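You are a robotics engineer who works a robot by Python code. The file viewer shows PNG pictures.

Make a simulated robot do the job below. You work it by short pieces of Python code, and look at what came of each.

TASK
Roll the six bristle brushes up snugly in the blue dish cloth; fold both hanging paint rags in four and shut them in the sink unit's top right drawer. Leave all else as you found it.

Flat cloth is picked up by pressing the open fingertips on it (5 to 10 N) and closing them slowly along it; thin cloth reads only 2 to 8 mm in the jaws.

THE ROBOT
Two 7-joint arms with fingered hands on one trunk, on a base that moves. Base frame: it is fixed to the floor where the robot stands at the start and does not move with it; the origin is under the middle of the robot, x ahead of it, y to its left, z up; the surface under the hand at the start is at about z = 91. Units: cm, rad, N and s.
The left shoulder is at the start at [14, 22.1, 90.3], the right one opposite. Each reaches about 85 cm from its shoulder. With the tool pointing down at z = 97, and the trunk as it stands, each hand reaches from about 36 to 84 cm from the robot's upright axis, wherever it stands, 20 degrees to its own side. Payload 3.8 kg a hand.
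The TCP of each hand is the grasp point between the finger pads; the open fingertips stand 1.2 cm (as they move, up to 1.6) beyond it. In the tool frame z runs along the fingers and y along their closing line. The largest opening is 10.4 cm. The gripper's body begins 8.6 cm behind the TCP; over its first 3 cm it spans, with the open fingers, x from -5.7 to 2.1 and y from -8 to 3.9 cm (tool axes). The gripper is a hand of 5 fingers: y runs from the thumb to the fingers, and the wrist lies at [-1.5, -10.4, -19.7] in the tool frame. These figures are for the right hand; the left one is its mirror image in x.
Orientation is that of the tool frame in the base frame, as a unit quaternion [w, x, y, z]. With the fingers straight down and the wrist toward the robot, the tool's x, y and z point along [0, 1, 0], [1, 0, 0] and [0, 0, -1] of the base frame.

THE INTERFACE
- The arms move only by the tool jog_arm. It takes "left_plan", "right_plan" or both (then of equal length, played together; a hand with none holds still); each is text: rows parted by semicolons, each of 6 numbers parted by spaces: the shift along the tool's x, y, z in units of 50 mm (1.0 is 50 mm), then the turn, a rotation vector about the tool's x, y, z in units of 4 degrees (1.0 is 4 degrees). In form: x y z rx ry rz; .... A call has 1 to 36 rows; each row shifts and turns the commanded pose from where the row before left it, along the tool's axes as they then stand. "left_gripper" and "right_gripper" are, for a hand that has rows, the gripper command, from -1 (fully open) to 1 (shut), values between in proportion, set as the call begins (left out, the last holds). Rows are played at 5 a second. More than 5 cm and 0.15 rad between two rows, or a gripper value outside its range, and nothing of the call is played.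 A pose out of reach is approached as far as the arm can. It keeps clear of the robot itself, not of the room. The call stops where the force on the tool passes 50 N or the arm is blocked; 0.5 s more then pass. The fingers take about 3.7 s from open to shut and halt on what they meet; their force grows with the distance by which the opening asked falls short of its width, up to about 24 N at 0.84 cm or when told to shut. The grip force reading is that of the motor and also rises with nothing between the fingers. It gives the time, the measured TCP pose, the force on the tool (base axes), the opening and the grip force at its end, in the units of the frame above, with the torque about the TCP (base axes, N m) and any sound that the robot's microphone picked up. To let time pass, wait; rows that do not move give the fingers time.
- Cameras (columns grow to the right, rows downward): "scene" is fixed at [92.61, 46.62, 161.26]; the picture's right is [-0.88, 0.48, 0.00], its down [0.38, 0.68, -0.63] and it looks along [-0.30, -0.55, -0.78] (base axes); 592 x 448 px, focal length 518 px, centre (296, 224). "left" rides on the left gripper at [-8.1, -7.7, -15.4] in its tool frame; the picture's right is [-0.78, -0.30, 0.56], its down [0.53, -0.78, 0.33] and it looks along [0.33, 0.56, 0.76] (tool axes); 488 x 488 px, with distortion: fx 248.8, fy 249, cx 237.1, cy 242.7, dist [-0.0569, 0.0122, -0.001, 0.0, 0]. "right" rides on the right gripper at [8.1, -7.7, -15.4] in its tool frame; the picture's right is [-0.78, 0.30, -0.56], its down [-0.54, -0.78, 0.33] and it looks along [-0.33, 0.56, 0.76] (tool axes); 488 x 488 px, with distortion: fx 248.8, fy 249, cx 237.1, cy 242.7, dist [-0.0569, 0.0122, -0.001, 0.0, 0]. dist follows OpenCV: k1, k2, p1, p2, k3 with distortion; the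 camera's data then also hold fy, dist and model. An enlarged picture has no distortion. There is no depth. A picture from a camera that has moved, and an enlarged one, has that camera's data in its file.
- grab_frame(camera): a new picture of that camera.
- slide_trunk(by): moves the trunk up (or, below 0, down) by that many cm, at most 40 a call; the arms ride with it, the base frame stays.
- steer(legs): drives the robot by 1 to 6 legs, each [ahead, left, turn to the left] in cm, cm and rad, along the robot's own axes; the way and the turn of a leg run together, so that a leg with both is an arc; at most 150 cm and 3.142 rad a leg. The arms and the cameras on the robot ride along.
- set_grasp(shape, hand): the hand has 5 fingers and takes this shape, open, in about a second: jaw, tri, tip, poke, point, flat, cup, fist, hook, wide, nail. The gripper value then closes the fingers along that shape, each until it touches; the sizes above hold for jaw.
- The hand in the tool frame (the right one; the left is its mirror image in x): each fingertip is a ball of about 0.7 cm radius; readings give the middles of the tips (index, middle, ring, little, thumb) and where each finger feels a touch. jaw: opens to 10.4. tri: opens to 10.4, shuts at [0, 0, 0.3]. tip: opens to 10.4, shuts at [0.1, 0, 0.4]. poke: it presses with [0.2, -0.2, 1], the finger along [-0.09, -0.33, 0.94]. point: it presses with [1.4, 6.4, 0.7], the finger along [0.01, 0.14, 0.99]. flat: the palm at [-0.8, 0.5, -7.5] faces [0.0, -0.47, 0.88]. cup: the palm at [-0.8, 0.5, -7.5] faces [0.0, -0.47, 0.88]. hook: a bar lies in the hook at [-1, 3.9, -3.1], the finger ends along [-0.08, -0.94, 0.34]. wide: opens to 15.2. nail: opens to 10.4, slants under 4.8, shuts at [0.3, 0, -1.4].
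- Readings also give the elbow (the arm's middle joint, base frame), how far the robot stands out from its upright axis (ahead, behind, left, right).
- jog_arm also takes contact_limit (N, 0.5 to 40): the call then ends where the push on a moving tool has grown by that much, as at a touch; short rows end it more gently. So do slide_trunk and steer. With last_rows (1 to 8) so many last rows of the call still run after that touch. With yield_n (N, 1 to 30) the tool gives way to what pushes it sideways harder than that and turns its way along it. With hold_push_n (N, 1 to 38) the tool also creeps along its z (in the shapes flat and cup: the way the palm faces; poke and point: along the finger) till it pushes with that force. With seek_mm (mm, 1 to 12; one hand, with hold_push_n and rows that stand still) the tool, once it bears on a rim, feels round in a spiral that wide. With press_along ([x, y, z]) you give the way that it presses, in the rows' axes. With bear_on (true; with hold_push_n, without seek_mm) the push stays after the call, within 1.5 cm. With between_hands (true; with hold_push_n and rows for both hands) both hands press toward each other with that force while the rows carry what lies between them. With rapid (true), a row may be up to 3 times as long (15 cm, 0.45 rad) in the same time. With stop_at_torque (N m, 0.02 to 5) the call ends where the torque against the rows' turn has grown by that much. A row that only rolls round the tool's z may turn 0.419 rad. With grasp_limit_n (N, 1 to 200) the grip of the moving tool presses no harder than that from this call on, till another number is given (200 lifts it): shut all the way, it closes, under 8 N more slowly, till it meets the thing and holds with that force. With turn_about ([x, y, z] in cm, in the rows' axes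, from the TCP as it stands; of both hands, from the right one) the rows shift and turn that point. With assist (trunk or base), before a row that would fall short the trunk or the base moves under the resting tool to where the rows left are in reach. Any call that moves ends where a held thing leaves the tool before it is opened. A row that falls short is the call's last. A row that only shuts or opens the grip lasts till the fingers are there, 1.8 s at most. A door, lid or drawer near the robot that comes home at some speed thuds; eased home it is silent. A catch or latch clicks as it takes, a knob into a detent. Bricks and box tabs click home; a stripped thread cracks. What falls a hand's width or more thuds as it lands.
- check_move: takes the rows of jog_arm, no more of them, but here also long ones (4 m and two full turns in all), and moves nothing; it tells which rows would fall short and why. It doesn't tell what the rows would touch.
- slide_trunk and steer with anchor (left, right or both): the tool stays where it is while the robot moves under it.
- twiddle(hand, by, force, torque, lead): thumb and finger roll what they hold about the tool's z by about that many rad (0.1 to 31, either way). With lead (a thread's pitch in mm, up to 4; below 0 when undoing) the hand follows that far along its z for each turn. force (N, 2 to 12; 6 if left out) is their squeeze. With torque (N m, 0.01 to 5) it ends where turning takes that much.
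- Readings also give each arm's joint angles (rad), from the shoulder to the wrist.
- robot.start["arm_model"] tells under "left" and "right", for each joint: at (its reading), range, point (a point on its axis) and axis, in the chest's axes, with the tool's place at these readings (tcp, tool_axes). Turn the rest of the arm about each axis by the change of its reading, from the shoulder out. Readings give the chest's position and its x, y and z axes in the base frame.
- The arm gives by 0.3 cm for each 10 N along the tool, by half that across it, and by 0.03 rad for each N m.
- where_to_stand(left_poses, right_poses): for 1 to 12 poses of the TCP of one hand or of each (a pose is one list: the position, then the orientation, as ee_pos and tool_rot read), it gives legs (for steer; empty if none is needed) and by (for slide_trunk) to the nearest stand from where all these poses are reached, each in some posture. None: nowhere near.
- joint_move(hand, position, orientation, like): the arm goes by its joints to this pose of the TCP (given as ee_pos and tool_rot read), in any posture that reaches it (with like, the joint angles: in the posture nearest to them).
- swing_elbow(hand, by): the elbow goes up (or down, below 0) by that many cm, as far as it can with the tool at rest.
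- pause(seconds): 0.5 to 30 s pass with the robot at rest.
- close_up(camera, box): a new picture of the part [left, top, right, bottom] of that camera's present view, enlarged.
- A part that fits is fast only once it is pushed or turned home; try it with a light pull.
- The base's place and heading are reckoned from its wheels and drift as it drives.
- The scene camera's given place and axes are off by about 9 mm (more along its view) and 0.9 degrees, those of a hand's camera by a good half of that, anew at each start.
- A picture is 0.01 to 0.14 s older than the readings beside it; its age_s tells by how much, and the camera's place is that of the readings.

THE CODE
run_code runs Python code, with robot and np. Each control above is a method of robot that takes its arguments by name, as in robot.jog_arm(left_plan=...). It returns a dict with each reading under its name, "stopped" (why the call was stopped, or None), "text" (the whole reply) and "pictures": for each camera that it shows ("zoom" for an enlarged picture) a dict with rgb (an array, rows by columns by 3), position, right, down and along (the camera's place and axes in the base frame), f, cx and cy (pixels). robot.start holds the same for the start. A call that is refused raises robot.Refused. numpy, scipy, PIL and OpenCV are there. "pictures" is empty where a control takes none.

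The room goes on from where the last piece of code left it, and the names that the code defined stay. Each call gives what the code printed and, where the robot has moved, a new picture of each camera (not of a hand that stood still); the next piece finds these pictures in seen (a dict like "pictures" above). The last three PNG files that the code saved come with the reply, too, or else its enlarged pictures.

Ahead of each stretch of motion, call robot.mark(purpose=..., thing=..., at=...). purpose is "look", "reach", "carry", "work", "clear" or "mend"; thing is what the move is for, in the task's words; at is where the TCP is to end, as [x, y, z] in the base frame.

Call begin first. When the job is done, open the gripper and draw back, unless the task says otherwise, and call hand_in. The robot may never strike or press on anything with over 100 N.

Request:
begin()

```text
The code runs in /workdir/runs/start0.
time_s: 0.0
left_ee_pos: [50.02, 25.12, 114.5]
left_tool_rot: [0.001, 0.706, 0.708, 0.0]
left_contact_force: [0.0, 0.0, 0.0]
left_torque: [0.0, 0.0, 0.0]
left_finger_gap: 10.37
left_grip_force: 0.0
left_shape: jaw
left_fingertips: [[-0.6, 5.82, 0.35], [1.06, 5.89, 0.42], [2.77, 6.04, -0.01], [4.3, 5.71, -1.88], [-0.04, -5.9, 0.25]]
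left_joint angles: [2.915, 0.827, -1.306, 1.417, 1.66, -2.009, 0.634]
left_elbow: [27.59, 41.7, 107.39]
right_ee_pos: [54.93, -16.9, 113.69]
right_tool_rot: [0.0, 0.708, 0.707, 0.001]
right_contact_force: [0.0, 0.0, 0.0]
right_torque: [0.0, 0.0, 0.0]
right_finger_gap: 10.37
right_grip_force: 0.0
right_shape: jaw
right_fingertips: [[0.61, 5.8, 0.31], [-1.08, 5.87, 0.39], [-2.84, 5.87, 0.0], [-4.3, 5.65, -1.86], [-0.09, -5.89, 0.2]]
right_joint angles: [2.74, 0.576, -1.145, 1.304, -1.66, 2.011, -2.423]
right_elbow: [33.31, -35.7, 107.81]
trunk travel left (down, up): [-2.5, 43.1]
robot x, y, heading: [-0.0, 0.19, 0.002]
stands out: [63.0, 32.0, 49.0, 44.0]
chest position: [10.47, 0.01, 92.14]
chest axes: [[0.8861, 0.0, -0.4635], [0.0, 1.0, 0.0], [0.4635, 0.0, 0.8861]]
at 0 s; pictures: scene, right, left
```

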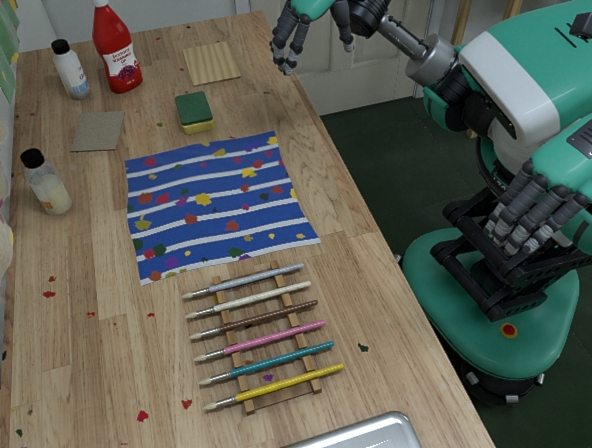

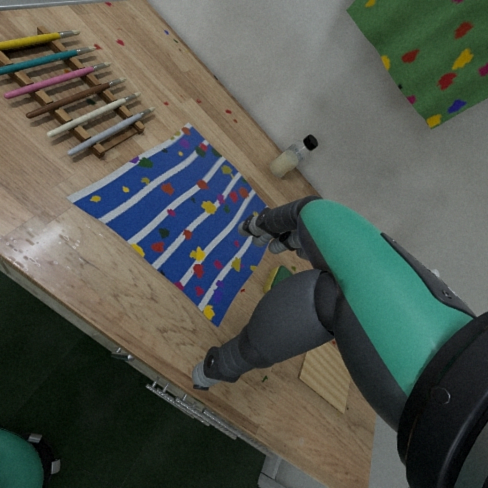

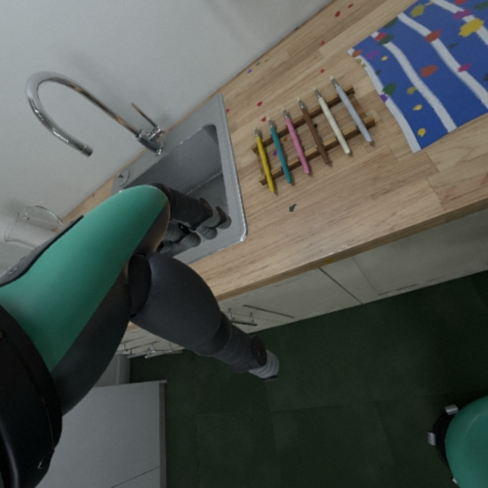

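```python
import numpy as np, cv2, json
from PIL import Image
print(robot.start.keys())
for k,v in robot.start.items():
    if k not in('pictures','text'): print(k, v)
for c,p in robot.start['pictures'].items():
    print(c,{k:(v if k!='rgb' else v.shape) for k,v in p.items()})
def save(img,name,s=1):
    im=Image.fromarray(img)
    if s!=1: im=im.resize((int(im.width*s),int(im.height*s)),Image.LANCZOS)
    im.save(name)
for c,p in robot.start['pictures'].items():
    save(p['rgb'],f'start_{c}.png',2)
import os; print(os.getcwd(), os.listdir('.'))
```

```text
dict_keys(['stopped', 'text', 'time_s', 'left_ee_pos', 'left_tool_rot', 'left_contact_force', 'left_torque', 'left_finger_gap', 'left_grip_force', 'left_shape', 'left_fingertips', 'left_joint angles', 'left_elbow', 'right_ee_pos', 'right_tool_rot', 'right_contact_force', 'right_torque', 'right_finger_gap', 'right_grip_force', 'right_shape', 'right_fingertips', 'right_joint angles', 'right_elbow', 'trunk travel left (down, up)', 'robot x, y, heading', 'stands out', 'chest position', 'chest axes', 'pictures', 'arm_model'])
stopped None
time_s 0.0
left_ee_pos [50.02, 25.12, 114.5]
left_tool_rot [0.001, 0.706, 0.708, 0.0]
left_contact_force [0.0, 0.0, 0.0]
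left_torque [0.0, 0.0, 0.0]
left_finger_gap 10.37
left_grip_force 0.0
left_shape jaw
left_fingertips [[-0.6, 5.82, 0.35], [1.06, 5.89, 0.42], [2.77, 6.04, -0.01], [4.3, 5.71, -1.88], [-0.04, -5.9, 0.25]]
left_joint angles [2.915, 0.827, -1.306, 1.417, 1.66, -2.009, 0.634]
left_elbow [27.59, 41.7, 107.39]
right_ee_pos [54.93, -16.9, 113.69]
right_tool_rot [0.0, 0.708, 0.707, 0.001]
right_contact_force [0.0, 0.0, 0.0]
right_torque [0.0, 0.0, 0.0]
right_finger_gap 10.37
right_grip_force 0.0
right_shape jaw
right_fingertips [[0.61, 5.8, 0.31], [-1.08, 5.87, 0.39], [-2.84, 5.87, 0.0], [-4.3, 5.65, -1.86], [-0.09, -5.89, 0.2]]
right_joint angles [2.74, 0.576, -1.145, 1.304, -1.66, 2.011, -2.423]
right_elbow [33.31, -35.7, 107.81]
trunk travel left (down, up) [-2.5, 43.1]
robot x, y, heading [-0.0, 0.19, 0.002]
stands out [63.0, 32.0, 49.0, 44.0]
chest position [10.47, 0.01, 92.14]
chest axes [[0.8861, 0.0, -0.4635], [0.0, 1.0, 0.0], [0.4635, 0.0, 0.8861]]
arm_model {'left': {'at': [2.91487, 0.82729, -1.30463, 1.41738, 1.65911, -2.00975, 0.63355], 'range': [[-1.15192, 2.96706], [-0.40143, 2.56563], [-2.56563, 2.56563], [0.03491, 2.51327], [-2.86234, 2.86234], [-2.00713, 2.00713], [-3.00197, 3.00197]], 'point': [[3.95, 15.21, 0.01], [3.95, 22.11, 0.01], [5.28, 28.56, 5.79], [8.1, 41.67, 21.5], [7.83, 38.52, 31.93], [6.21, 26.64, 50.73], [11.18, 26.64, 48.39]], 'axis': [[0.0, -1.0, 0.0], [-0.9745, 0.0, 0.2243], [-0.1518, -0.7361, -0.6596], [0.9836, -0.178, -0.0278], [0.0726, 0.5329, -0.843], [-0.2509, -0.8083, -0.5326], [-0.9046, 0.0, 0.4262]], 'slides': [False, False, False, False, False, False, False], 'tcp': [24.64, 25.12, 38.15], 'tool_axes': [[-0.0017, 1.0, -0.0037], [0.8848, 0.0033, 0.466], [0.466, -0.0025, -0.8848]]}, 'right': {'at': [2.74034, 0.57561, -1.14476, 1.30446, -1.65998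, 2.01132, -2.42322], 'range': [[-1.15192, 2.96706], [-0.40143, 2.56563], [-2.56563, 2.56563], [0.03491, 2.51327], [-2.86234, 2.86234], [-2.00713, 2.00713], [-3.00197, 3.00197]], 'point': [[3.95, -15.21, 0.01], [3.95, -22.11, 0.01], [6.82, -26.88, 6.78], [12.96, -35.75, 24.39], [13.05, -31.67, 34.5], [10.95, -18.43, 52.33], [15.92, -18.43, 49.98]], 'axis': [[0.0, -1.0, 0.0], [0.9207, 0.0, -0.3902], [0.3274, -0.5444, 0.7723], [-0.9262, -0.3467, 0.1482], [-0.0943, 0.5936, 0.7992], [-0.281, 0.7543, -0.5933], [0.904, 0.0006, -0.4274]], 'slides': [False, False, False, False, False, False, False], 'tcp': [29.36, -16.91, 39.72], 'tool_axes': [[0.0004, 1.0, 0.0023], [0.8854, -0.0014, 0.4648], [0.4648, 0.0018, -0.8854]]}}
scene {'position': array([ 92.61,  46.62, 161.26]), 'right': array([-0.8761,  0.4821,  0.    ]), 'down': array([ 0.376 ,  0.6833, -0.6259]), 'along': array([-0.3018, -0.5483, -0.7799]), 'f': 517.6, 'cx': 296.0, 'cy': 224.0, 'age_s': 0.086, 'rgb': (448, 592, 3)}
right {'position': array([ 47.3 ,  -8.82, 128.98]), 'right': array([ 0.2953, -0.7769,  0.5561]), 'down': array([-0.7771, -0.5338, -0.3333]), 'along': array([ 0.5558, -0.3337, -0.7614]), 'f': 248.8, 'cx': 237.1, 'cy': 242.7, 'fy': 249.0, 'dist': array([-0.0569,  0.0122, -0.001 ,  0.    ,  0.    ]), 'model': 'radial', 'age_s': 0.027, 'rgb': (488, 488, 3)}
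left {'position': array([ 42.38,  16.96, 129.88]), 'right': array([-0.2918, -0.7791, -0.5549]), 'down': array([-0.7782,  0.5307, -0.3359]), 'along': array([ 0.5561,  0.3338, -0.761 ]), 'f': 248.8, 'cx': 237.1, 'cy': 242.7, 'fy': 249.0, 'dist': array([-0.0569,  0.0122, -0.001 ,  0.    ,  0.    ]), 'model': 'radial', 'age_s': 0.037, 'rgb': (488, 488, 3)}
/workdir/runs/start0 ['start_scene.png', 'now.json', '.link', '.new', '.mark', '.shown', 'start_right.png', 'printed.txt', 'start_left.png', 'pics']
at 0 s; pictures: start_scene.png, start_right.png, start_left.png
```

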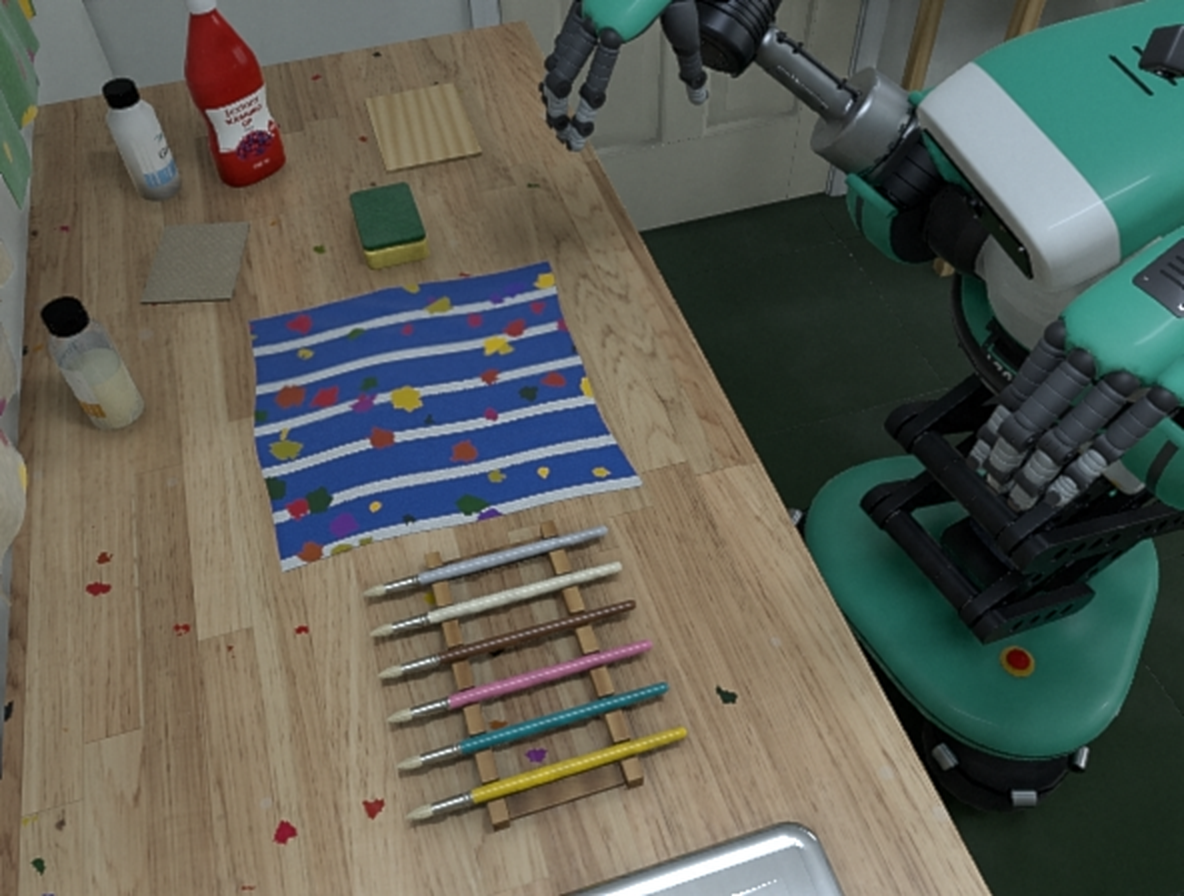

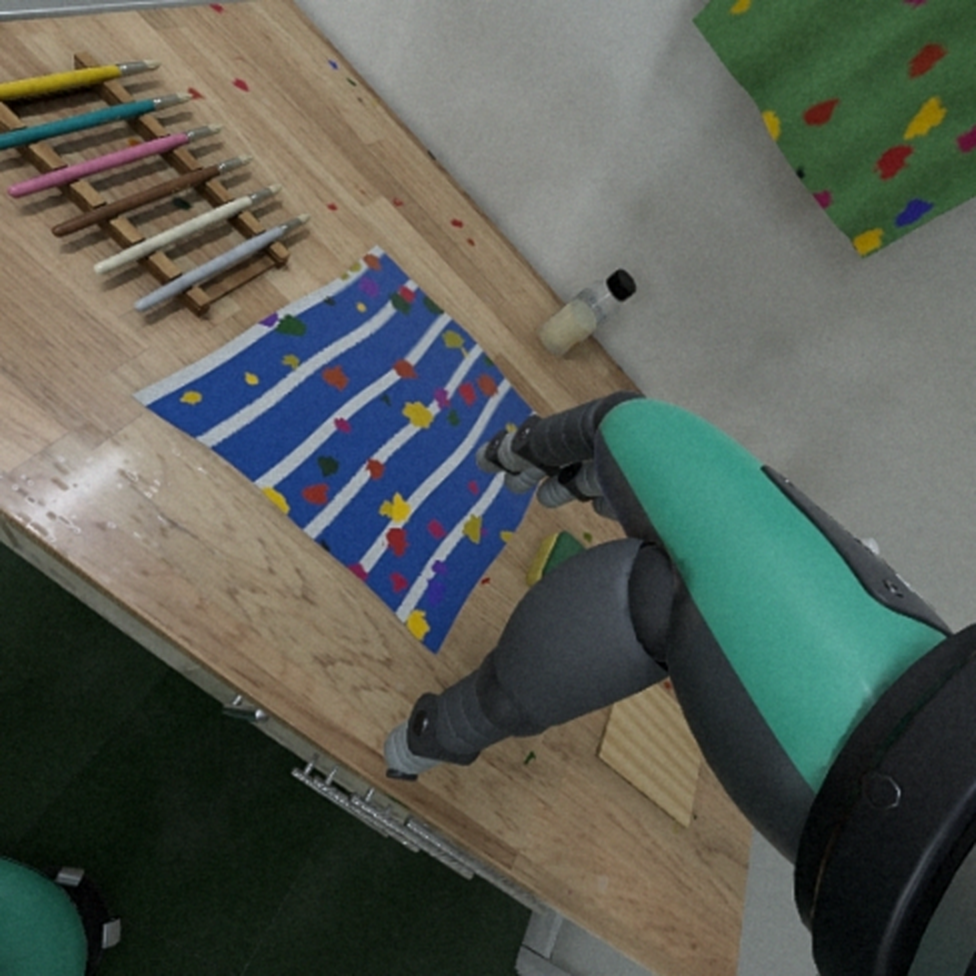

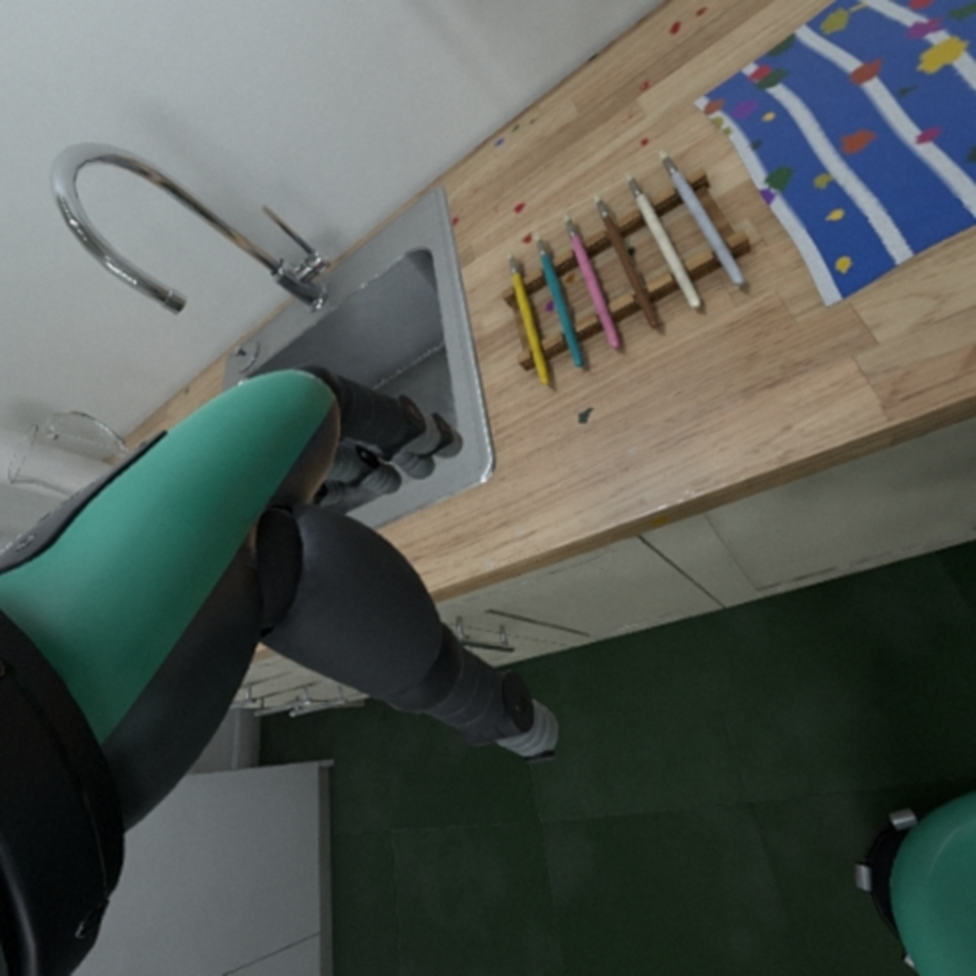

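```python
from scipy.spatial.transform import Rotation as Rot
def Kmat(p): return np.array([[p['f'],0,p['cx']],[0,p.get('fy',p['f']),p['cy']],[0,0,1.]])
def Rc(p):
    R=np.array([p['right'],p['down'],p['along']],float)
    u,s,vt=np.linalg.svd(R); return u@vt
def dist(p):
    d=p.get('dist',None)
    return np.zeros(5) if d is None else np.array(d,float)
def proj(p,P):
    P=np.asarray(P,float); sh=P.shape[:-1]
    X=(P.reshape(-1,3)-p['position'])@Rc(p).T
    x=X[:,0]/X[:,2]; y=X[:,1]/X[:,2]; r2=x*x+y*y
    k1,k2,p1,p2,k3=dist(p)
    f=1+k1*r2+k2*r2*r2+k3*r2**3
    xd=x*f+2*p1*x*y+p2*(r2+2*x*x); yd=y*f+p1*(r2+2*y*y)+2*p2*x*y
    uv=np.stack([p['f']*xd+p['cx'],p.get('fy',p['f'])*yd+p['cy']],-1)
    uv[X[:,2]<=0.5]=-1e4
    return uv.reshape(*sh,2)
def ray(p,uv):
    x=cv2.undistortPoints(np.array([[uv]],float),Kmat(p),dist(p))[0,0]
    d=Rc(p).T@np.array([x[0],x[1],1.]); return d/np.linalg.norm(d)
def onplane(p,uv,val=91,ax=2):
    d=ray(p,uv); t=(val-p['position'][ax])/d[ax]; return p['position']+t*d
def tri(*obs):
    A=np.zeros((3,3));b=np.zeros(3)
    for p,uv in obs:
        d=ray(p,uv); M=np.eye(3)-np.outer(d,d); A+=M; b+=M@p['position']
    X=np.linalg.solve(A,b)
    errs=[np.linalg.norm(np.cross(X-p['position'],ray(p,uv))) for p,uv in obs]
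    return X.round(2),np.round(errs,2)
def topview(p,x0,x1,y0,y1,z=91,s=10,grid=5):
    # image up = +x, image left = +y
    xs=np.arange(x1,x0,-1/s); ys=np.arange(y1,y0,-1/s)
    Y,X=np.meshgrid(ys,xs); P=np.stack([X,Y,np.full_like(X,z)],-1)
    uv=proj(p,P).astype(np.float32)
    im=cv2.remap(p['rgb'],uv[...,0],uv[...,1],cv2.INTER_CUBIC).copy()
    if grid:
        ov=im.copy()
        for x in np.arange(np.ceil(x0/grid)*grid,x1,grid):
            r=int(round((x1-x)*s)); cv2.line(ov,(0,r),(im.shape[1],r),(255,255,255),1)
        for y in np.arange(np.ceil(y0/grid)*grid,y1,grid):
            c=int(round((y1-y)*s)); cv2.line(ov,(c,0),(c,im.shape[0]),(255,255,255),1)
        im=cv2.addWeighted(ov,0.3,im,0.7,0)
        for x in np.arange(np.ceil(x0/grid)*grid,x1,grid):
            r=int(round((x1-x)*s)); cv2.putText(im,f'{x:g}',(2,r-2),0,0.4,(255,255,0),1)
        for y in np.arange(np.ceil(y0/grid)*grid,y1,grid):
            c=int(round((y1-y)*s)); cv2.putText(im,f'{y:g}',(c+2,12),0,0.4,(255,255,0),1)
    return im
S0=robot.start['pictures']
save(topview(S0['scene'],40,115,-70,50,s=10),'t_scene.png')
save(topview(S0['right'],40,115,-70,50,s=10),'t_right.png')
save(topview(S0['left'],40,115,-30,90,s=10),'t_left.png')
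```

```text
at 0 s; pictures: t_scene.png, t_right.png, t_left.png
```

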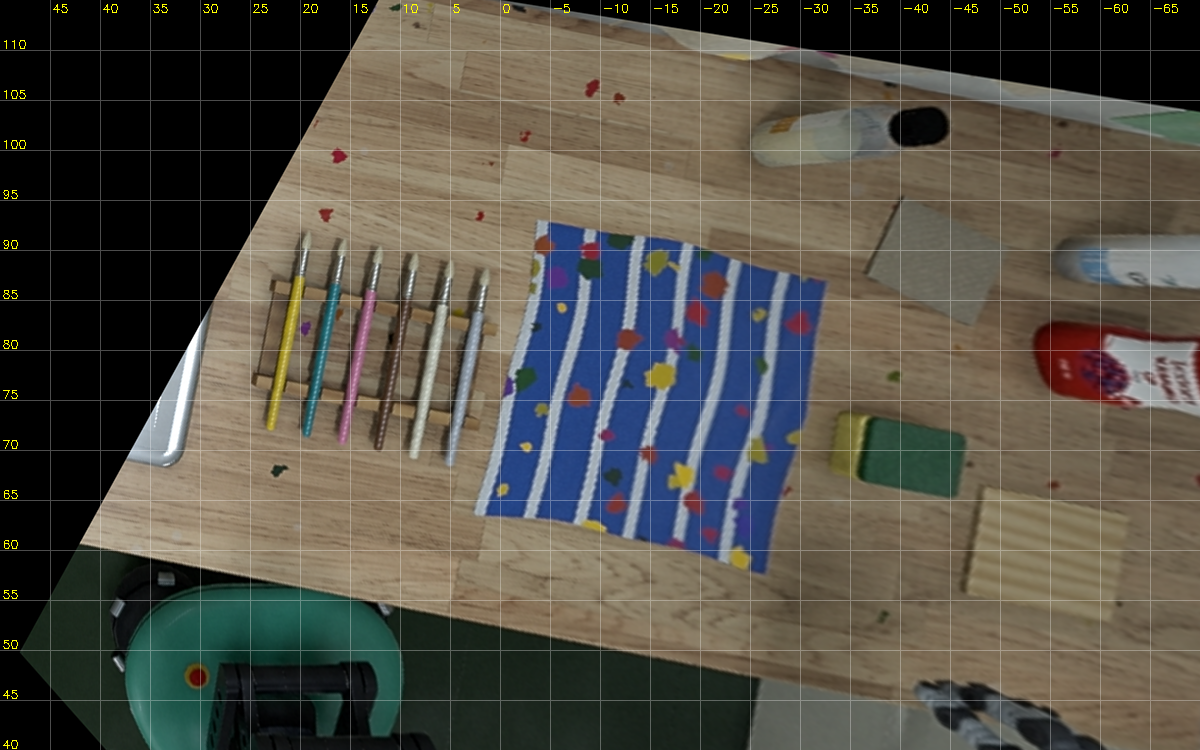

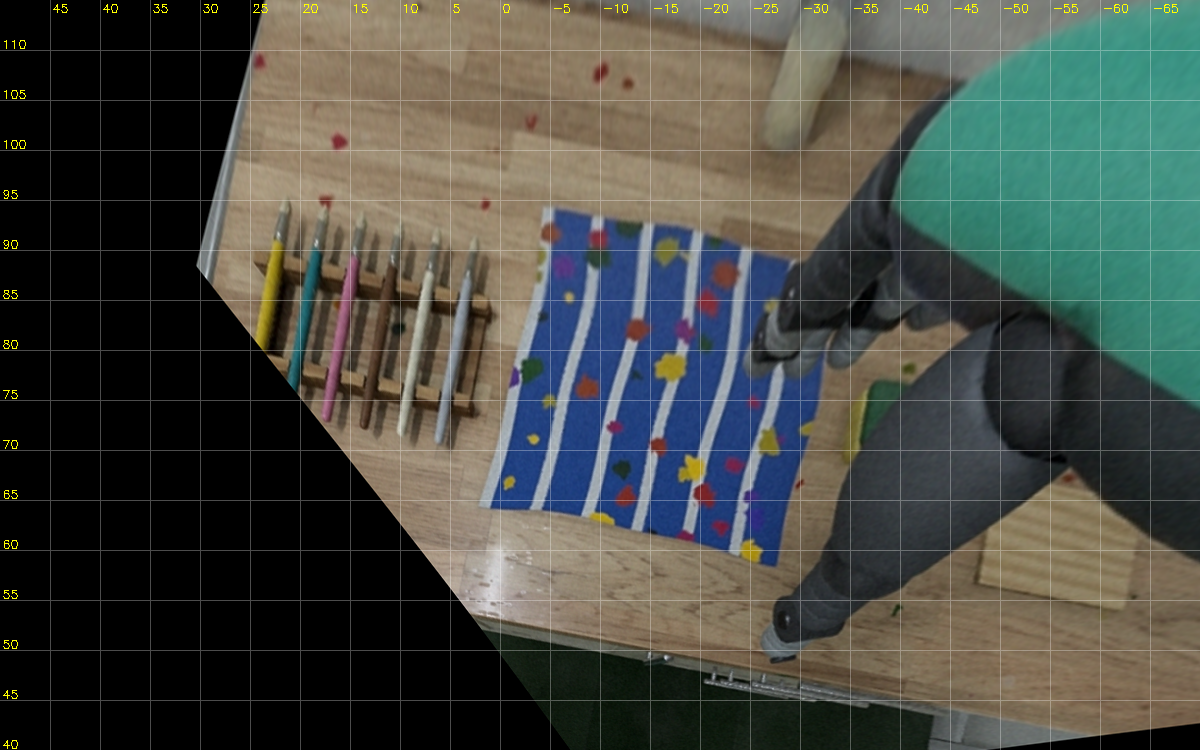

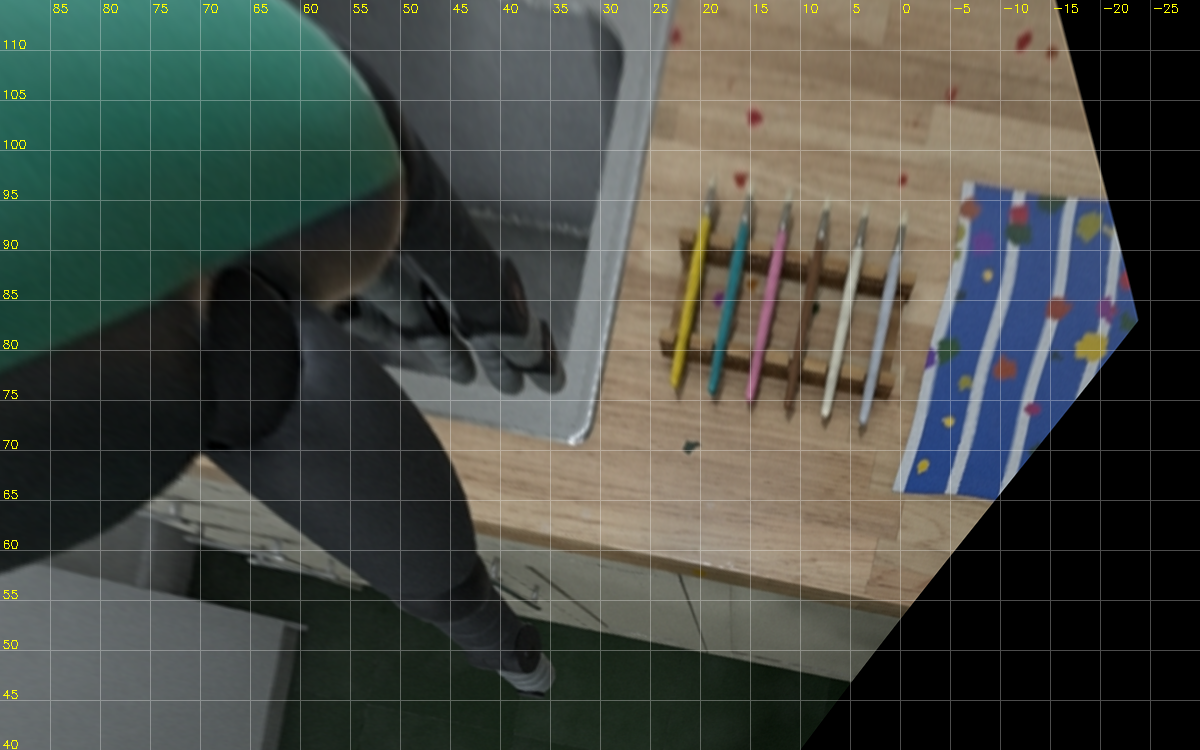

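```python
z1=robot.close_up(camera='scene',box=[0,0,120,300])['pictures']['zoom']
z2=robot.close_up(camera='right',box=[80,310,300,488])['pictures']['zoom']
z3=robot.close_up(camera='scene',box=[170,250,370,430])['pictures']['zoom']
for z in (z1,z2,z3): print({k:(v if k!='rgb' else v.shape) for k,v in z.items()})
```

```text
{'position': array([ 92.61,  46.62, 161.26]), 'right': array([-0.8761,  0.4821,  0.    ]), 'down': array([ 0.376 ,  0.6833, -0.6259]), 'along': array([-0.3018, -0.5483, -0.7799]), 'f': 772.9, 'cx': 442.0, 'cy': 334.5, 'age_s': 0.086, 'rgb': (448, 592, 3)}
{'position': array([ 47.3 ,  -8.82, 128.98]), 'right': array([ 0.2953, -0.7769,  0.5561]), 'down': array([-0.7771, -0.5338, -0.3333]), 'along': array([ 0.5558, -0.3337, -0.7614]), 'f': 519.7, 'cx': 349.4, 'cy': -75.9, 'age_s': 0.027, 'rgb': (488, 488, 3)}
{'position': array([ 92.61,  46.62, 161.26]), 'right': array([-0.8761,  0.4821,  0.    ]), 'down': array([ 0.376 ,  0.6833, -0.6259]), 'along': array([-0.3018, -0.5483, -0.7799]), 'f': 1288.2, 'cx': 360.7, 'cy': -64.7, 'age_s': 0.086, 'rgb': (448, 592, 3)}
at 0 s; pictures: 002_zoom.png, 003_zoom.png, 004_zoom.png
```

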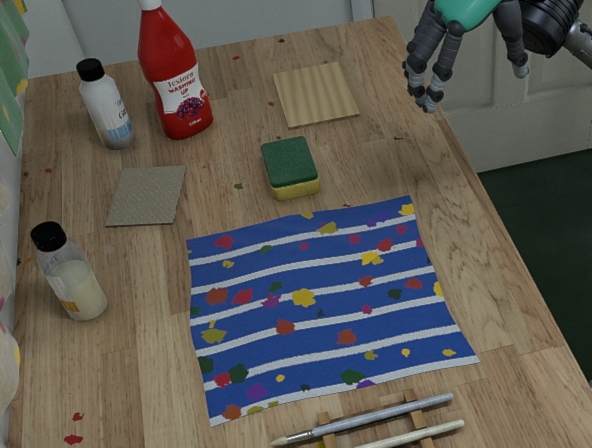

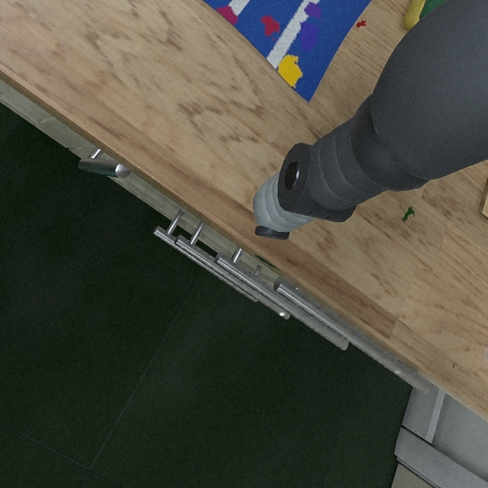

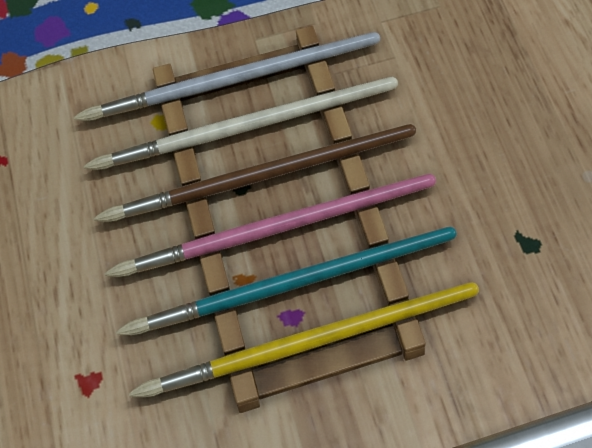

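```python
import time
TH=np.radians(-11.4)
U=np.array([np.cos(TH),np.sin(TH),0]);V=np.array([-np.sin(TH),np.cos(TH),0]);Z=np.array([0,0,1.])
CW=np.stack([U,V,Z],1)  # counter -> base
def W(p): return CW@np.asarray(p,float)
def C(p): return CW.T@np.asarray(p,float)
def q2R(q): return Rot.from_quat([q[1],q[2],q[3],q[0]]).as_matrix()
def R2q(R):
    q=Rot.from_matrix(R).as_quat(); return [float(q[3]),float(q[0]),float(q[1]),float(q[2])]
R0=np.array([[0,1,0],[1,0,0],[0,0,-1.]]).T
def Rz(a): return Rot.from_euler('z',a,degrees=True).as_matrix()
def Rx(a): return Rot.from_euler('x',a,degrees=True).as_matrix()
def Ry(a): return Rot.from_euler('y',a,degrees=True).as_matrix()
def ori(yaw=0,pitch=0,roll=0):
    # counter frame; yaw: tool y turned left from +u; pitch>0: fingers point ahead (wrist low); roll about the heading
    return Rz(yaw)@Rx(roll)@Ry(-pitch)@R0
def pose(p,R): return [float(x) for x in W(p)]+R2q(CW@R)
# a few features for a first calibration
for nm,s,r,l in [('red spot a',(151,315),(166,103),(322.5,71)),('red b',(143,416),(120.5,42.5),(259.5,104)),('cloth corner NL',(320.5,242.5),(66.5,198),(414,153)),('cloth corner FL',(141.5,285.5),(188.5,123),(347.5,51))]:
    print(nm,tri((S0['scene'],s),(S0['right'],r),(S0['left'],l)),tri((S0['right'],r),(S0['left'],l)),tri((S0['scene'],s),(S0['left'],l)),tri((S0['scene'],s),(S0['right'],r)))
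print(robot.where_to_stand(left_poses=[pose([76,36,94],ori(-90)),pose([70,0,92],ori(0)),pose([90,10,92],ori(0,-30))],right_poses=[pose([76,20,94],ori(90)),pose([70,0,92],ori(0,40)),pose([90,-10,92],ori(0,-30))]))
# base outline from the hand cameras
print(onplane(S0['left'],(446,440),15),onplane(S0['left'],(432,440),5),onplane(S0['right'],(42,460),15),onplane(S0['right'],(57,467),5))
```

```text
red spot a (array([93.62,  1.43, 92.14]), array([1.25, 0.31, 1.23])) (array([92.38,  0.96, 93.5 ]), array([0.51, 0.51])) (array([93.51,  1.73, 92.58]), array([1.21, 1.21])) (array([93.69,  1.73, 91.28]), array([0.59, 0.59]))
red b (array([99.58, 15.56, 92.2 ]), array([1.16, 0.32, 1.2 ])) (array([98.16, 14.72, 93.51]), array([0.52, 0.52])) (array([99.47, 15.75, 92.65]), array([1.15, 1.15])) (array([99.61, 15.98, 91.43]), array([0.53, 0.53]))
cloth corner NL (array([64.29,  2.09, 91.96]), array([1.12, 0.43, 1.13])) (array([64.01,  1.6 , 93.08]), array([0.53, 0.53])) (array([64.39,  2.55, 92.65]), array([1.06, 1.06])) (array([64.02,  2.34, 90.95]), array([0.48, 0.48]))
cloth corner FL (array([93.18, -4.35, 92.2 ]), array([1.29, 0.4 , 1.29])) (array([92.01, -4.67, 93.55]), array([0.6, 0.6])) (array([93.05, -3.9 , 92.76]), array([1.24, 1.24])) (array([93.27, -4.14, 91.21]), array([0.61, 0.61]))
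{'stopped': None, 'text': 'legs: None\nby: None', 'legs': None, 'by': None, 'pictures': {}}
[15.41873103 23.38695868 15.        ] [14.03208848 28.01481463  5.        ] [ 16.55666547 -22.32139109  15.        ] [ 12.99935708 -29.17726912   5.        ]
at 0 s; pictures: scene
```

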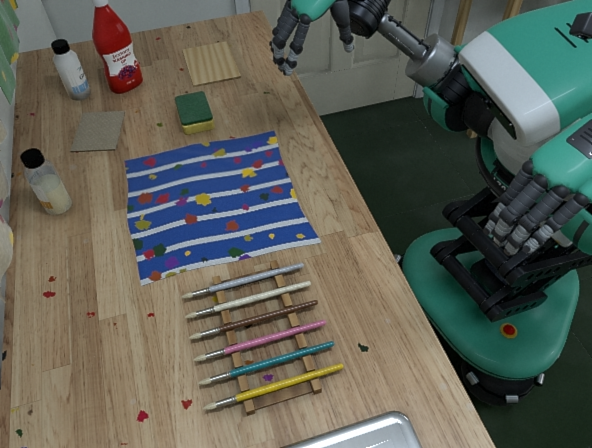

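```python
from scipy.optimize import least_squares
AM=robot.start['arm_model']
def rodr(a,t):
    K=np.array([[0,-a[2],a[1]],[a[2],0,-a[0]],[-a[1],a[0],0]]); return np.eye(3)+np.sin(t)*K+(1-np.cos(t))*K@K
class Arm:
    def __init__(s,h):
        m=AM[h]; s.h=h; s.at=np.array(m['at']); s.rng=np.array(m['range']); s.pt=np.array(m['point']); s.ax=np.array(m['axis']); s.ax/=np.linalg.norm(s.ax,axis=1)[:,None]
        s.tcp=np.array(m['tcp']); A=np.array(m['tool_axes']).T; u,_,vt=np.linalg.svd(A); s.Rt=u@vt
    def fk(s,q,full=False):
        R=np.eye(3);t=np.zeros(3);pts=[];axs=[]
        for i in range(7):
            pts.append(R@s.pt[i]+t);axs.append(R@s.ax[i])
            Ri=rodr(s.ax[i],q[i]-s.at[i]); ti=s.pt[i]-Ri@s.pt[i]
            t=R@ti+t; R=R@Ri
        p=R@s.tcp+t; Rr=R@s.Rt
        return (p,Rr,np.array(pts),np.array(axs)) if full else (p,Rr)
    def ik(s,p,R,q0,it=80,marg=0.03):
        q=np.clip(np.array(q0,float),s.rng[:,0]+marg,s.rng[:,1]-marg)
        for k in range(it):
            pp,RR,pts,axs=s.fk(q,True)
            e=np.r_[p-pp,20*Rot.from_matrix(R@RR.T).as_rotvec()]
            if np.linalg.norm(e)<0.02: break
            J=np.vstack([np.cross(axs,pp-pts).T,20*axs.T])
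            n=np.linalg.norm(e); ee=e*min(1,8/n)
            free=np.ones(7,bool)
            for _ in range(3):
                Jf=J*free
                dq=Jf.T@np.linalg.solve(Jf@Jf.T+2*np.eye(6),ee)
                bad=((q+dq<s.rng[:,0]+marg)|(q+dq>s.rng[:,1]-marg))&free&((q<=s.rng[:,0]+marg+1e-6)|(q>=s.rng[:,1]-marg-1e-6))
                if not bad.any(): break
                free&=~bad
            q=np.clip(q+dq,s.rng[:,0]+marg,s.rng[:,1]-marg)
        return q,np.linalg.norm(e)
ARM={h:Arm(h) for h in('left','right')}
def chest(r): 
    A=np.array(r['chest axes']).T; u,_,vt=np.linalg.svd(A); return np.array(r['chest position']),u@vt
cp,cR=chest(robot.start)
for h in ARM:
    p,R=ARM[h].fk(robot.start[h+'_joint angles']); print(cp+cR@p, (cR@R).round(2))
for nm,kw in [('L brush',dict(left_poses=[pose([76,36,94],ori(-90))])),('R brush',dict(right_poses=[pose([76,20,94],ori(90))])),('R p40',dict(right_poses=[pose([70,0,92],ori(0,40))])),('R p-30',dict(right_poses=[pose([85,0,92],ori(0,-30))])),('R p0',dict(right_poses=[pose([70,0,92],ori(0,0))])),('R rag',dict(right_poses=[pose([105,-20,140],ori(0,60))])),('R low',dict(right_poses=[pose([50,-30,80],ori(0,60))]))]:
    r=robot.where_to_stand(**kw); print(nm,r['legs'],r['by'])
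```

```text
[ 50.01080824  25.11072533 114.50150979] [[-0.  1.  0.]
 [ 1.  0. -0.]
 [-0.  0. -1.]]
[ 54.92013665 -16.92223912 113.71484621] [[ 0.  1.  0.]
 [ 1. -0.  0.]
 [ 0.  0. -1.]]
L brush [[22.5, 7.5, 0.0], [0.0, 0.0, -0.262]] 0.0
R brush [[22.5, 7.5, 0.0]] 0.0
R p40 [] 0.0
R p-30 [[22.5, 0.0, 0.0], [0.0, 0.0, 0.262]] 0.0
R p0 [] 0.0
R rag [[22.5, -7.5, 0.0], [0.0, 0.0, 0.262]] 30.0
R low [] 10.0
at 0 s; pictures: scene
```

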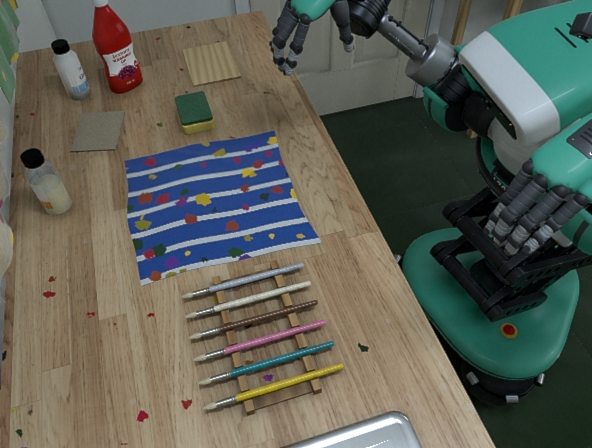

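```python
def mirror(p):
    M=np.diag([1,-1,1.]); return M
def symm(p,uvL,uvR):
    d1=ray(p,uvL); d2=ray(p,uvR)*[1,-1,1]; o1=p['position']; o2=o1*[1,-1,1]
    t=np.linalg.lstsq(np.stack([d1,-d2],1),o2-o1,rcond=None)[0]
    return (o1+t[0]*d1).round(1),(o2+t[1]*d2).round(1)
p=S0['scene']
print(symm(p,(493,316),(433,249)),symm(p,(505,258),(447,213)))
for uv in [(410,290),(420,308),(432,324),(445,340)]: print(uv,onplane(p,uv,0,1).round(1),onplane(p,uv,18,2).round(1))
for uv in [(470,150),(480,120),(490,150),(500,130),(515,140)]: print(uv,onplane(p,uv,0,1).round(1))
z=robot.close_up(camera='scene',box=[330,0,592,220])['pictures']['zoom']
z=robot.close_up(camera='scene',box=[360,180,592,420])['pictures']['zoom']
```

```text
(array([13.5, 12.8, 37.3]), array([13.7, 12.8, 37.2])) (array([16. ,  9.1, 61.6]), array([18. ,  9.1, 60.1]))
(410, 290) [33.9  0.  48.4] [ 18.2 -12.5  18. ]
(420, 308) [27.4  0.  33.6] [19.4 -5.7 18. ]
(432, 324) [18.7  0.  16.3] [19.6  0.6 18. ]
(445, 340) [ 7.2  0.  -6. ] [19.5  6.7 18. ]
(470, 150) [30.   0.  94.7]
(480, 120) [ 30.2   0.  102. ]
(490, 150) [24.1  0.  92.1]
(500, 130) [23.5  0.  96.9]
(515, 140) [17.5  0.  91.8]
at 0 s; pictures: 015_zoom.png, 016_zoom.png
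```

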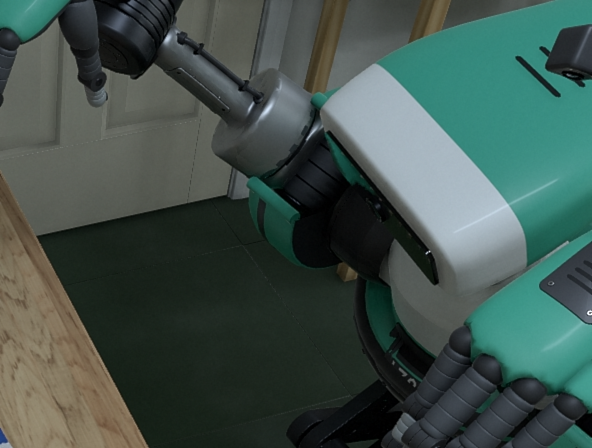

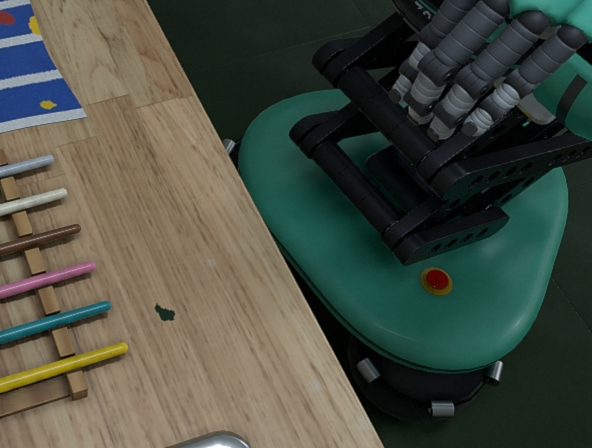

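```python
def chest_hyp(bu,bv,x,z,pitch):
    return np.array([bu+x,bv,z]),Ry(pitch)
rs=np.random.RandomState(0)
def feas(h,p,R,cp,cR,n=6,marg=0.08):
    a=ARM[h]; best=1e9;bq=None
    for i in range(n):
        q0=a.at if i==0 else np.clip(a.at+rs.randn(7)*[0.8,0.5,0.6,0.5,0.6,0.5,0.6]+[-0.6,0,0,0,0,0,0],a.rng[:,0],a.rng[:,1])
        q,e=a.ik(cR.T@(np.array(p,float)-cp),cR.T@R,q0,it=50,marg=marg)
        if e<best: best=e;bq=q
        if e<0.1: break
    return best,bq
tests=[('left',[76,36,94],ori(-90)),('left',[76,20,94],ori(-90)),('right',[76,20,94],ori(90)),('right',[76,30,94],ori(90)),('left',[70,0,92],ori(0)),('right',[63,-11,92],ori(0,30)),('right',[78,-11,93],ori(0,-40)),('right',[70,0,92],ori(0,40)),('right',[75,0,92],ori(0,-45)),('right',[88,0,92],ori(0,-30)),('right',[90,0,94],ori(0,40))]
for (x,pitch) in [(10.5,27.6),(0,0)]:
  for dz in (0,15,25,35):
    cp,cR=chest_hyp(20,3,x,92+dz,pitch)
    print(x,pitch,dz,[round(feas(h,p,R,cp,cR)[0],1) for h,p,R in tests])
```

```text
10.5 27.6 0 [np.float64(0.0), np.float64(0.0), np.float64(21.2), np.float64(23.3), np.float64(0.0), np.float64(6.0), np.float64(0.0), np.float64(1.3), np.float64(0.0), np.float64(0.1), np.float64(0.0)]
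10.5 27.6 15 [np.float64(0.0), np.float64(0.0), np.float64(16.6), np.float64(21.1), np.float64(0.0), np.float64(11.0), np.float64(0.0), np.float64(2.6), np.float64(0.0), np.float64(0.0), np.float64(0.0)]
10.5 27.6 25 [np.float64(0.0), np.float64(0.0), np.float64(19.0), np.float64(19.6), np.float64(0.0), np.float64(9.2), np.float64(0.0), np.float64(0.0), np.float64(0.0), np.float64(0.0), np.float64(0.0)]
10.5 27.6 35 [np.float64(0.0), np.float64(0.0), np.float64(0.0), np.float64(18.1), np.float64(0.0), np.float64(5.4), np.float64(0.0), np.float64(2.0), np.float64(0.0), np.float64(0.0), np.float64(2.4)]
0 0 0 [np.float64(0.0), np.float64(0.0), np.float64(30.0), np.float64(30.7), np.float64(0.0), np.float64(2.1), np.float64(0.8), np.float64(0.0), np.float64(1.2), np.float64(7.9), np.float64(0.0)]
0 0 15 [np.float64(0.0), np.float64(0.0), np.float64(28.8), np.float64(29.4), np.float64(0.0), np.float64(4.9), np.float64(0.0), np.float64(0.0), np.float64(0.0), np.float64(4.7), np.float64(0.0)]
0 0 25 [np.float64(0.0), np.float64(0.0), np.float64(0.0), np.float64(28.0), np.float64(0.0), np.float64(3.3), np.float64(0.0), np.float64(0.6), np.float64(0.0), np.float64(5.7), np.float64(0.6)]
0 0 35 [np.float64(0.0), np.float64(0.0), np.float64(4.7), np.float64(6.7), np.float64(0.0), np.float64(5.4), np.float64(0.0), np.float64(3.1), np.float64(0.0), np.float64(8.8), np.float64(2.3)]
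at 0 s; pictures: none, as the robot has not moved
```

```python
LOG=[]   # pictures with readings, for calibration
def keep(tag,r,cams=('left','right')):
    out={}
    for c in cams:
        p=r['pictures'].get(c) if r.get('pictures') else None
        if p is None: p=robot.grab_frame(camera=c)['pictures'][c]
        p=dict(p); p['cam']=c; p['tag']=tag
        if c!='scene':
            p['tp']=np.array(r[c+'_ee_pos']); p['tR']=q2R(r[c+'_tool_rot'])
        p['base']=r['robot x, y, heading']
        out[c]=p; LOG.append(p)
    return out
ST=dict(robot.start)
def upd(r):
    ST.update({k:v for k,v in r.items() if k not in('pictures','text')}); return r
def brief(r,hs=('left','right')):
    print('stopped:',r['stopped'],'t',r.get('time_s'))
    for h in hs:
        if h+'_ee_pos' in r:
            print(h,'uvz',C(r[h+'_ee_pos']).round(2),'F',np.round(C(r[h+'_contact_force']),1),'gap',r[h+'_finger_gap'],'grip',r[h+'_grip_force'],'q',np.round(r[h+'_joint angles'],2))
P0=keep('start',robot.start,('left','right','scene'))
robot.mark(purpose='reach',thing='bristle brushes',at=[50,25,139.5])
r=upd(robot.slide_trunk(by=25))
print(r['text'])
P1=keep('up',r)
save(P1['left']['rgb'],'a.png',2);save(P1['right']['rgb'],'b.png',2)
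```

```text
time_s: 3.6
left_ee_pos: [50.19, 25.16, 139.31]
left_tool_rot: [0.001, 0.705, 0.709, -0.001]
left_contact_force: [-0.1, -0.2, -0.3]
left_torque: [0.02, -0.04, 0.01]
left_finger_gap: 10.37
left_grip_force: 0.0
left_shape: jaw
left_fingertips: [[-0.6, 5.82, 0.35], [1.06, 5.89, 0.42], [2.77, 6.04, -0.01], [4.3, 5.71, -1.88], [-0.04, -5.9, 0.25]]
left_joint angles: [2.091, 0.658, -0.913, 1.272, 1.225, -2.009, 0.485]
left_elbow: [25.09, 38.1, 131.9]
right_ee_pos: [55.1, -16.89, 138.47]
right_tool_rot: [0.002, 0.708, 0.706, 0.0]
right_contact_force: [0.1, 0.0, -0.1]
right_torque: [0.0, 0.01, 0.0]
right_finger_gap: 10.37
right_grip_force: 0.0
right_shape: jaw
right_fingertips: [[0.61, 5.8, 0.31], [-1.08, 5.87, 0.39], [-2.84, 5.87, 0.0], [-4.3, 5.65, -1.86], [-0.09, -5.89, 0.2]]
right_joint angles: [2.253, 0.487, -1.279, 1.086, -1.744, 1.785, -2.571]
right_elbow: [25.49, -33.32, 135.9]
trunk travel left (down, up): [-27.5, 18.1]
robot x, y, heading: [0.01, 0.19, 0.002]
stands out: [63.0, 32.0, 46.0, 41.0]
chest position: [-0.31, 0.0, 120.28]
chest axes: [[0.996, 0.0, -0.0893], [0.0, 1.0, 0.0], [0.0893, 0.0, 0.996]]
at 4 s; pictures: scene, right, left, a.png, b.png
```

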